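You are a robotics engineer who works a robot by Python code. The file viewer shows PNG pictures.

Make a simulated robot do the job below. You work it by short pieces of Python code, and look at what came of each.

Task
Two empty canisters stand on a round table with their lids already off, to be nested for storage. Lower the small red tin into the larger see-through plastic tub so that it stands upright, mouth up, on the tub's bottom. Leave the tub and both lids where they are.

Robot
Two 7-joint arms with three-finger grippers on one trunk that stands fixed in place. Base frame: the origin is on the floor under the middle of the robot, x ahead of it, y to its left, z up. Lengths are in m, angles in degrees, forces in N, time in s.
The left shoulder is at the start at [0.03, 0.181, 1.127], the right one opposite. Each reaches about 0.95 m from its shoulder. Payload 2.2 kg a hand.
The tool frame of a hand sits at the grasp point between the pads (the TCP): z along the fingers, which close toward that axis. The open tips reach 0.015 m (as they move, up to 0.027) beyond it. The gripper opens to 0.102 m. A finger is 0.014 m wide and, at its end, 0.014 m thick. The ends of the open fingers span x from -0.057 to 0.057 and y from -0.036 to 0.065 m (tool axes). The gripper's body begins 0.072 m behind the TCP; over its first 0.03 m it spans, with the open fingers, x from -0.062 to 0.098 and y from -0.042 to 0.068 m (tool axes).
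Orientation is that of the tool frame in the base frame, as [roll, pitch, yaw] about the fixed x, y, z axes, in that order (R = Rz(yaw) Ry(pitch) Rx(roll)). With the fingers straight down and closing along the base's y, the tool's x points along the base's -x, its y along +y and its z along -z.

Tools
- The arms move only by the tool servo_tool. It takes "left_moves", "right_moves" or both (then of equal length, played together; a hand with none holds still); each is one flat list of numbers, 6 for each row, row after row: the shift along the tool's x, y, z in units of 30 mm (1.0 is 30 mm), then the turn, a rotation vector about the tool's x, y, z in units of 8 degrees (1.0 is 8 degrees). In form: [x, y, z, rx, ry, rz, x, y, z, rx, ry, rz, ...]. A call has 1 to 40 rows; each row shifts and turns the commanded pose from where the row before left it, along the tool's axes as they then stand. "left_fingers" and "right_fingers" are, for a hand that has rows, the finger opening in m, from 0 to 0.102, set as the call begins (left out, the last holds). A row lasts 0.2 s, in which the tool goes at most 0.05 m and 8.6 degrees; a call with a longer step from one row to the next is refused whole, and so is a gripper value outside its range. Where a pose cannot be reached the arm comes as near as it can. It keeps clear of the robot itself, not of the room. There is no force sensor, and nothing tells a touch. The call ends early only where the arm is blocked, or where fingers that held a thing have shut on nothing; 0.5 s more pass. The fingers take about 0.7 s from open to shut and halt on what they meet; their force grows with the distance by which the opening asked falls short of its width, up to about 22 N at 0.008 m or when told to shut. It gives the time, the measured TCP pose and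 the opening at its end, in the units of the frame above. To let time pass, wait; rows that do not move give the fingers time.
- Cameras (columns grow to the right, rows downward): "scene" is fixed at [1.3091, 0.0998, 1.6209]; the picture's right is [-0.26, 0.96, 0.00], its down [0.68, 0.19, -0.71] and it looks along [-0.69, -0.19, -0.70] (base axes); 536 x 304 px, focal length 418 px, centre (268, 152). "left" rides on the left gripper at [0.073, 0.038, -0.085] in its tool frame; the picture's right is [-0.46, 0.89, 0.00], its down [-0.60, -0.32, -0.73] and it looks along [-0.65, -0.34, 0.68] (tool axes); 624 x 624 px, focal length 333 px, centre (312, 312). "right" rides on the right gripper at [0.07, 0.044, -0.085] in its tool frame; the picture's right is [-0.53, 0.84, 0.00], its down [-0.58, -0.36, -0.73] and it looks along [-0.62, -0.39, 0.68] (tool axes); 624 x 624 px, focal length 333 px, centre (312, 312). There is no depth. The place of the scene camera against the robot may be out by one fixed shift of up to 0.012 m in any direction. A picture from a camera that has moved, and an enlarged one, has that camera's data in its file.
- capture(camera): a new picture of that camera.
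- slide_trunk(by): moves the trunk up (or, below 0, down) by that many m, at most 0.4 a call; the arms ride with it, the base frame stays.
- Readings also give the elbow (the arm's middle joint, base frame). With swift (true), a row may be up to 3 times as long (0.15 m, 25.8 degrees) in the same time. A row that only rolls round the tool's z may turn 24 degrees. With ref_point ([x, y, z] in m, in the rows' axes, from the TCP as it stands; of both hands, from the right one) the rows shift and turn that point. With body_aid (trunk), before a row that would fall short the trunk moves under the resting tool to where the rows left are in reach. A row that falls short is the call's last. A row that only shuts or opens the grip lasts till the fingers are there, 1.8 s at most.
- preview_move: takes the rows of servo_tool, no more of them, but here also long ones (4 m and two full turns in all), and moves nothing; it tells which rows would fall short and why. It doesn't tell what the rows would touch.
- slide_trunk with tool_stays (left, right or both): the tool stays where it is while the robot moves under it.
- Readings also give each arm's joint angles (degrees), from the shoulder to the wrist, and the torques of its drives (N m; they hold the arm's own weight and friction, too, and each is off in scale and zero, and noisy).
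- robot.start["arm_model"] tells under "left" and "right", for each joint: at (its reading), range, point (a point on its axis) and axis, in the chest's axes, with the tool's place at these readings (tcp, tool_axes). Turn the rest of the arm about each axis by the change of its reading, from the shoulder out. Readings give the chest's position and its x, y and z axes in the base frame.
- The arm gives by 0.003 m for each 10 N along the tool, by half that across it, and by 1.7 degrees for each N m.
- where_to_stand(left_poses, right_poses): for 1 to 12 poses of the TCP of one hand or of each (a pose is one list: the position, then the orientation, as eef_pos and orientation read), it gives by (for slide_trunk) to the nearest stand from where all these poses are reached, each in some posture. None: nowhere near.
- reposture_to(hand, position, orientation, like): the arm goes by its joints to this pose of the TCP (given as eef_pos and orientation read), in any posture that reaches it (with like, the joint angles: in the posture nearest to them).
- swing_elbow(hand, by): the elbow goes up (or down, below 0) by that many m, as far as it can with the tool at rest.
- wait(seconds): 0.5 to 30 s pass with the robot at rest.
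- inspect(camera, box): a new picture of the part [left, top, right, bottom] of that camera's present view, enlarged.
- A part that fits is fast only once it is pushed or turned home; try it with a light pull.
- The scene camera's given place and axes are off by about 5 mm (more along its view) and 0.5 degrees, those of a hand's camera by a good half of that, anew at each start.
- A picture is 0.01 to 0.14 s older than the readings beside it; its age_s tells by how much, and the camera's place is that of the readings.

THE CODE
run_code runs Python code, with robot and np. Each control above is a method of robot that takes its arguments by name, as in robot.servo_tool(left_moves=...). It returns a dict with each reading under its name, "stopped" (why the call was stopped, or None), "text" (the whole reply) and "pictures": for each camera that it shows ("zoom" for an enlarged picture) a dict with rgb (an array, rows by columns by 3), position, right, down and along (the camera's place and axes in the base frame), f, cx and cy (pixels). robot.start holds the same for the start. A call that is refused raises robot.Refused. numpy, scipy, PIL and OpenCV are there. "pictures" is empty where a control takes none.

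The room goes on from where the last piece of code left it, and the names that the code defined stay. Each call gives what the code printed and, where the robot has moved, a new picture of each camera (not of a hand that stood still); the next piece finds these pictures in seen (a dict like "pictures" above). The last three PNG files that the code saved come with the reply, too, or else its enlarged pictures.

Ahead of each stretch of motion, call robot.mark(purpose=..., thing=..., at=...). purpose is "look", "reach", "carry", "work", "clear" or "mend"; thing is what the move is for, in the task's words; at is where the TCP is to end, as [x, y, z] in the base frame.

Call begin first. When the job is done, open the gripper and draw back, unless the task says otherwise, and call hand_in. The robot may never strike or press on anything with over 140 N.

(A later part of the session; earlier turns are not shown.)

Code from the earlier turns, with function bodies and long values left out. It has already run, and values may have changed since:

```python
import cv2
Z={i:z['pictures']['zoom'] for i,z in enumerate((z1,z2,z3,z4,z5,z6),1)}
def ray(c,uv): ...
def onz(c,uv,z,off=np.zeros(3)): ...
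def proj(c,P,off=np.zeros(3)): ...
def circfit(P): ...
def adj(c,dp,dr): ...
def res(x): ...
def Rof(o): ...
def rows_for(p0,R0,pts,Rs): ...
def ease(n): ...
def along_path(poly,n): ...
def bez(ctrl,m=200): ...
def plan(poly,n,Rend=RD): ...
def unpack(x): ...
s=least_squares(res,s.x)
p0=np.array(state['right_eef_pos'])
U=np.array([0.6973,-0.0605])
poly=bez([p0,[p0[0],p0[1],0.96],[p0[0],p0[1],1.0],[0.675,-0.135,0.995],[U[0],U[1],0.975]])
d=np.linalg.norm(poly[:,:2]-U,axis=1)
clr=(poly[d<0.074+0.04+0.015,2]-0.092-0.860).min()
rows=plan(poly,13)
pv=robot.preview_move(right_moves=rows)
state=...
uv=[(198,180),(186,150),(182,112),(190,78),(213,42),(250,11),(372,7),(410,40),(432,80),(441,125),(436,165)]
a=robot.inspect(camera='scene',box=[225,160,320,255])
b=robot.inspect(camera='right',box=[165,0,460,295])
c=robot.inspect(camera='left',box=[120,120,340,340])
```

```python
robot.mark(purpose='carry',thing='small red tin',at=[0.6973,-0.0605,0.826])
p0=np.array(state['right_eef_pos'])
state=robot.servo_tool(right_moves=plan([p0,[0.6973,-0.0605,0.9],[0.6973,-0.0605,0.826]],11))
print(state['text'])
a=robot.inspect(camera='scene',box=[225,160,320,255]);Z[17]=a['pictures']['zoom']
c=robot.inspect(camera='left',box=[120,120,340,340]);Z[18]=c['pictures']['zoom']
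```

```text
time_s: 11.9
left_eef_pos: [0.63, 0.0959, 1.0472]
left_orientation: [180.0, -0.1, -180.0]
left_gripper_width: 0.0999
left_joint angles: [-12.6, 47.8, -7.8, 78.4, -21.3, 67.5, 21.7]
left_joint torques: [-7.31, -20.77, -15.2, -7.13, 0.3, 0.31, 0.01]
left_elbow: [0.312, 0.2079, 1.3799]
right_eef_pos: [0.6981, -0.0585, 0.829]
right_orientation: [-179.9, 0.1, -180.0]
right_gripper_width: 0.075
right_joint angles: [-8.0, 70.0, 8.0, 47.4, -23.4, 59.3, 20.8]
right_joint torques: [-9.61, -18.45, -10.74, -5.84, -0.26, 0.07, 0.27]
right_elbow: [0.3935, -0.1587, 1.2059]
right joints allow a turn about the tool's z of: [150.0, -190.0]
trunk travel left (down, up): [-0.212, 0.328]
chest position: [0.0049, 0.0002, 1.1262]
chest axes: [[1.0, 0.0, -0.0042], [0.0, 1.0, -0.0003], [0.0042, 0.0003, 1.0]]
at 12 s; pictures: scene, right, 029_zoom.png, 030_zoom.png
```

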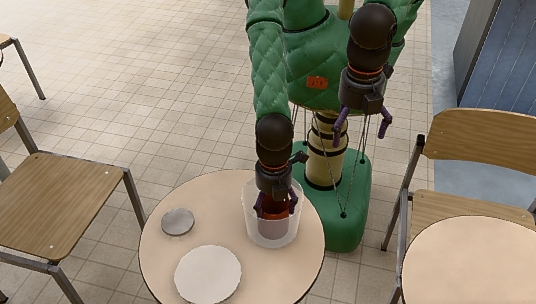

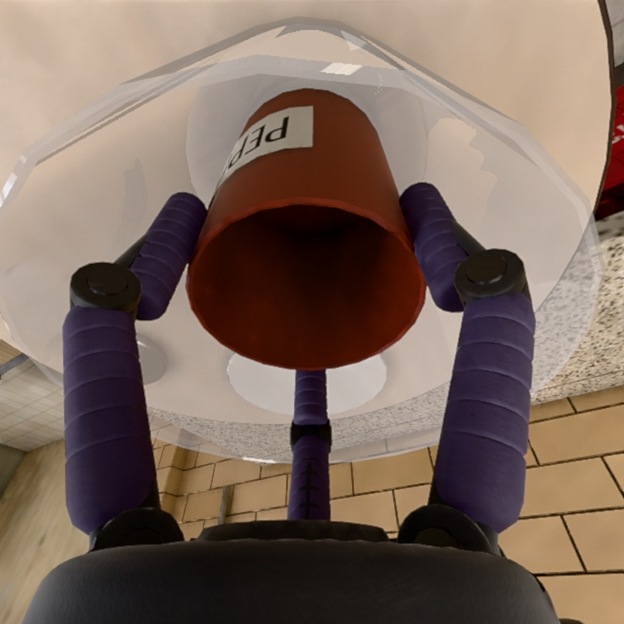

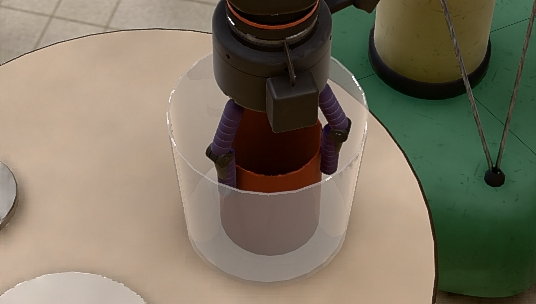

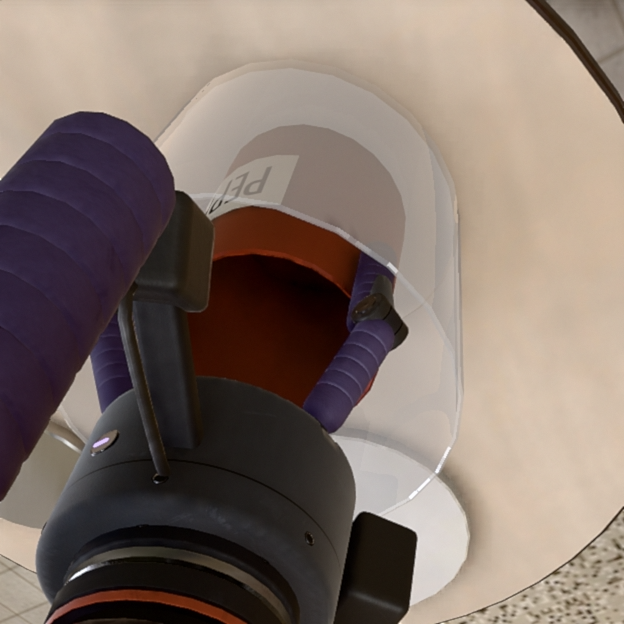

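```python
Z[19]=seen['right']
def sh(a,b,box):
    l,t,r,bt=box
    A=cv2.cvtColor(a['rgb'],cv2.COLOR_RGB2GRAY)[t:bt,l:r].astype(np.float32);B=cv2.cvtColor(b['rgb'],cv2.COLOR_RGB2GRAY)[t:bt,l:r].astype(np.float32)
    w=np.eye(2,3,dtype=np.float32)
    cc,w=cv2.findTransformECC(A,B,w,cv2.MOTION_TRANSLATION)
    return round(cc,3),w[:,2]
for i,j in((12,13),(13,19),(12,19)):
    print(i,j,'label',sh(Z[i],Z[j],(262,104,325,165)),'rim',sh(Z[i],Z[j],(250,185,370,225)),'knuckle',sh(Z[i],Z[j],(462,255,520,300)))
uv=[(224,229),(236,245),(255,254),(275,255),(297,248),(313,234)]
k=s.x[13:19]
for z in(0.733,0.736,0.739):print(z,circfit(onz(adj(Z[17],k[:3],k[3:]),uv,z)))
uv=[(10,183),(40,138),(110,97),(200,67),(290,57),(345,63),(450,87),(540,143),(592,208),(604,275),(580,345),(535,398),(420,449),(340,461),(260,461),(180,446)]
for z in(0.856,0.858,0.86,0.862):print(z,circfit(onz(Z[19],uv,z)))
```

```text
12 13 label (0.996, array([0.228 , 0.0433], dtype=float32)) rim (0.987, array([ 0.1753, -0.1681], dtype=float32)) knuckle (0.652, array([ 0.0468, -0.2236], dtype=float32))
13 19 label (0.989, array([-0.318,  0.498], dtype=float32)) rim (0.992, array([-0.5984,  0.4886], dtype=float32)) knuckle (0.921, array([ 0.186 , -0.0508], dtype=float32))
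12 19 label (0.997, array([-0.0943,  0.5132], dtype=float32)) rim (0.994, array([-0.5517,  0.264 ], dtype=float32)) knuckle (0.827, array([-0.0579, -0.0403], dtype=float32))
0.733 [ 0.6964 -0.059   0.0391  0.0003]
0.736 [ 0.6985 -0.0585  0.039   0.0003]
0.739 [ 0.7006 -0.058   0.0388  0.0003]
0.856 [ 0.7029 -0.0642  0.0798  0.0006]
0.858 [ 0.7003 -0.0624  0.077   0.0006]
0.86 [ 0.6977 -0.0607  0.0742  0.0005]
0.862 [ 0.6951 -0.0589  0.0714  0.0005]
at 12 s; pictures: none, as the robot has not moved
```

```python
robot.mark(purpose='clear',thing='small red tin',at=[0.65,-0.13,0.99])
state=robot.servo_tool(right_moves=[0]*6,right_fingers=0.087)
print(state['text'])
```

```text
time_s: 12.8
left_eef_pos: [0.6302, 0.0957, 1.0469]
left_orientation: [180.0, -0.1, 179.9]
left_gripper_width: 0.0999
left_joint angles: [-12.6, 47.8, -7.8, 78.3, -21.3, 67.6, 21.7]
left_joint torques: [-7.64, -21.8, -15.25, -5.86, 0.3, 0.26, 0.12]
left_elbow: [0.312, 0.2079, 1.3799]
right_eef_pos: [0.6983, -0.0592, 0.8254]
right_orientation: [-179.9, 0.0, -180.0]
right_gripper_width: 0.0853
right_joint angles: [-7.9, 70.3, 8.0, 47.3, -23.5, 59.2, 20.8]
right_joint torques: [-11.48, -19.71, -10.7, -6.06, -0.12, -0.15, 0.27]
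right_elbow: [0.3926, -0.1551, 1.2005]
right joints allow a turn about the tool's z of: [150.0, -190.0]
trunk travel left (down, up): [-0.212, 0.328]
chest position: [0.005, 0.0001, 1.1261]
chest axes: [[1.0, 0.0, -0.0043], [0.0, 1.0, -0.0002], [0.0043, 0.0002, 1.0]]
at 13 s; pictures: scene, right
```

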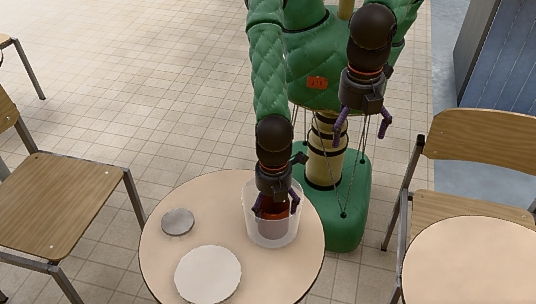

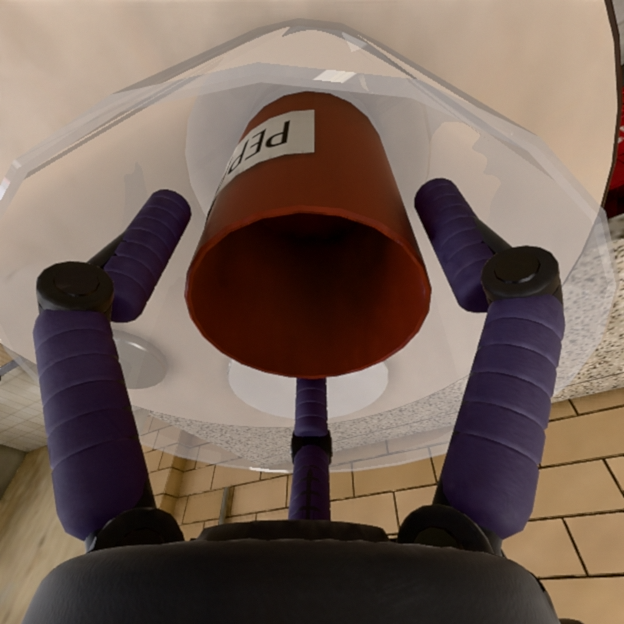

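```python
p0=np.array(state['right_eef_pos'])
top=np.array([0.698,-0.0595,0.90])
poly=np.vstack([p0,bez([top,top+[0,0,0.07],[0.65,-0.13,0.99]])])
rows=plan(poly,10)
pv=robot.preview_move(right_moves=rows);print(pv['text'])
if 'every row is in reach' in pv['text']:
    state=robot.servo_tool(right_moves=rows)
    print(state['text'])
a=robot.inspect(camera='scene',box=[130,140,330,304])
b=robot.inspect(camera='scene',box=[225,160,320,255]);Z[20]=b['pictures']['zoom']
c=robot.inspect(camera='left',box=[120,120,340,340])
```

```text
every row is in reach
time_s: 15.2
left_eef_pos: [0.6303, 0.0953, 1.0469]
left_orientation: [179.9, -0.1, 179.9]
left_gripper_width: 0.0999
left_joint angles: [-12.6, 47.9, -7.8, 78.2, -21.3, 67.6, 21.7]
left_joint torques: [-7.06, -22.18, -15.36, -5.82, 0.26, 0.26, 0.11]
left_elbow: [0.3138, 0.2042, 1.3776]
right_eef_pos: [0.6495, -0.1289, 0.9915]
right_orientation: [-179.9, 0.0, -180.0]
right_gripper_width: 0.0853
right_joint angles: [-7.6, 43.6, 10.3, 66.5, -22.4, 63.8, 18.2]
right_joint torques: [-9.02, -17.41, -10.42, -6.57, -0.11, 0.04, 0.12]
right_elbow: [0.3282, -0.2159, 1.3436]
right joints allow a turn about the tool's z of: [150.0, -190.0]
trunk travel left (down, up): [-0.212, 0.328]
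chest position: [0.004, -0.0005, 1.1264]
chest axes: [[1.0, 0.0, -0.004], [0.0, 1.0, 0.0002], [0.004, -0.0002, 1.0]]
at 15 s; pictures: scene, right, 036_zoom.png, 037_zoom.png, 038_zoom.png
```

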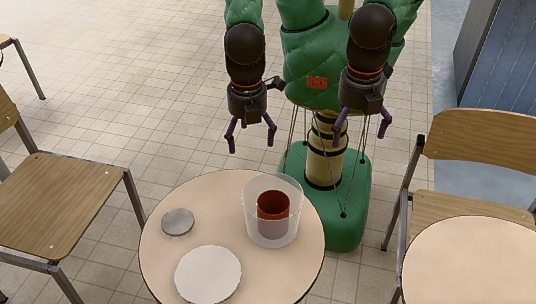

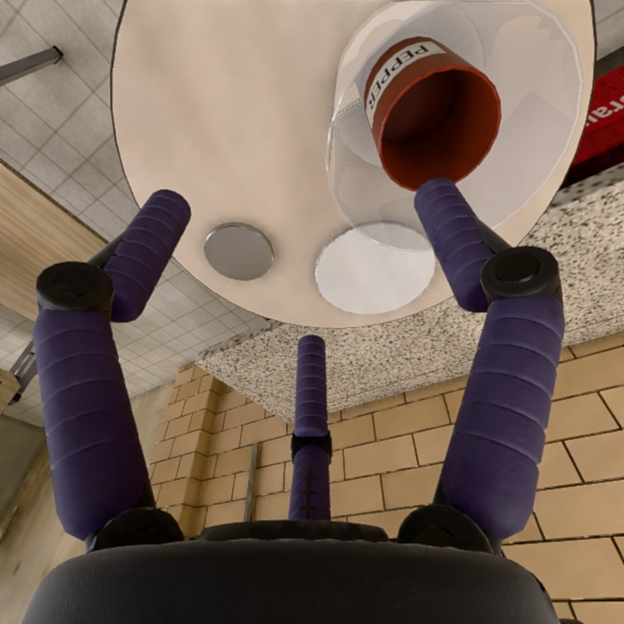

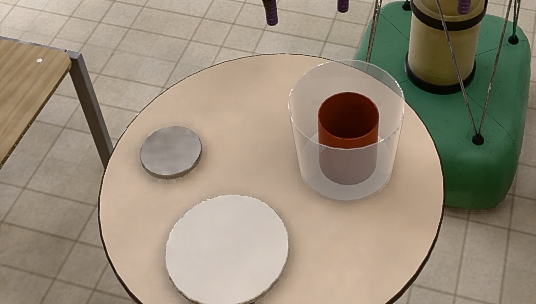

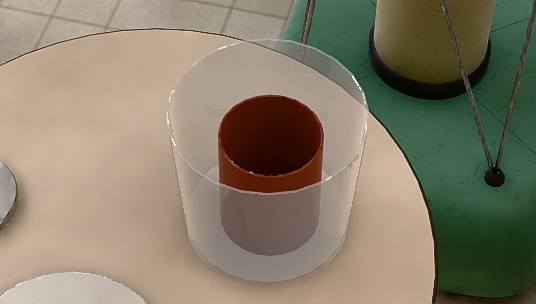

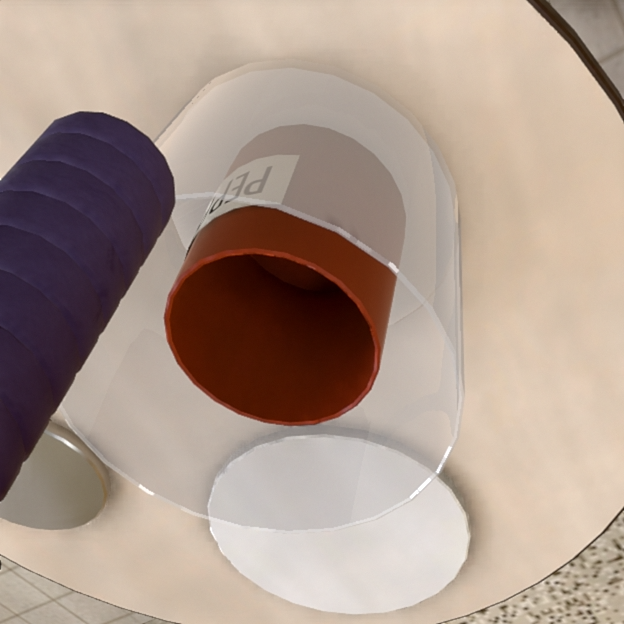

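Request:
hand_in()

```text
Handed in.
```

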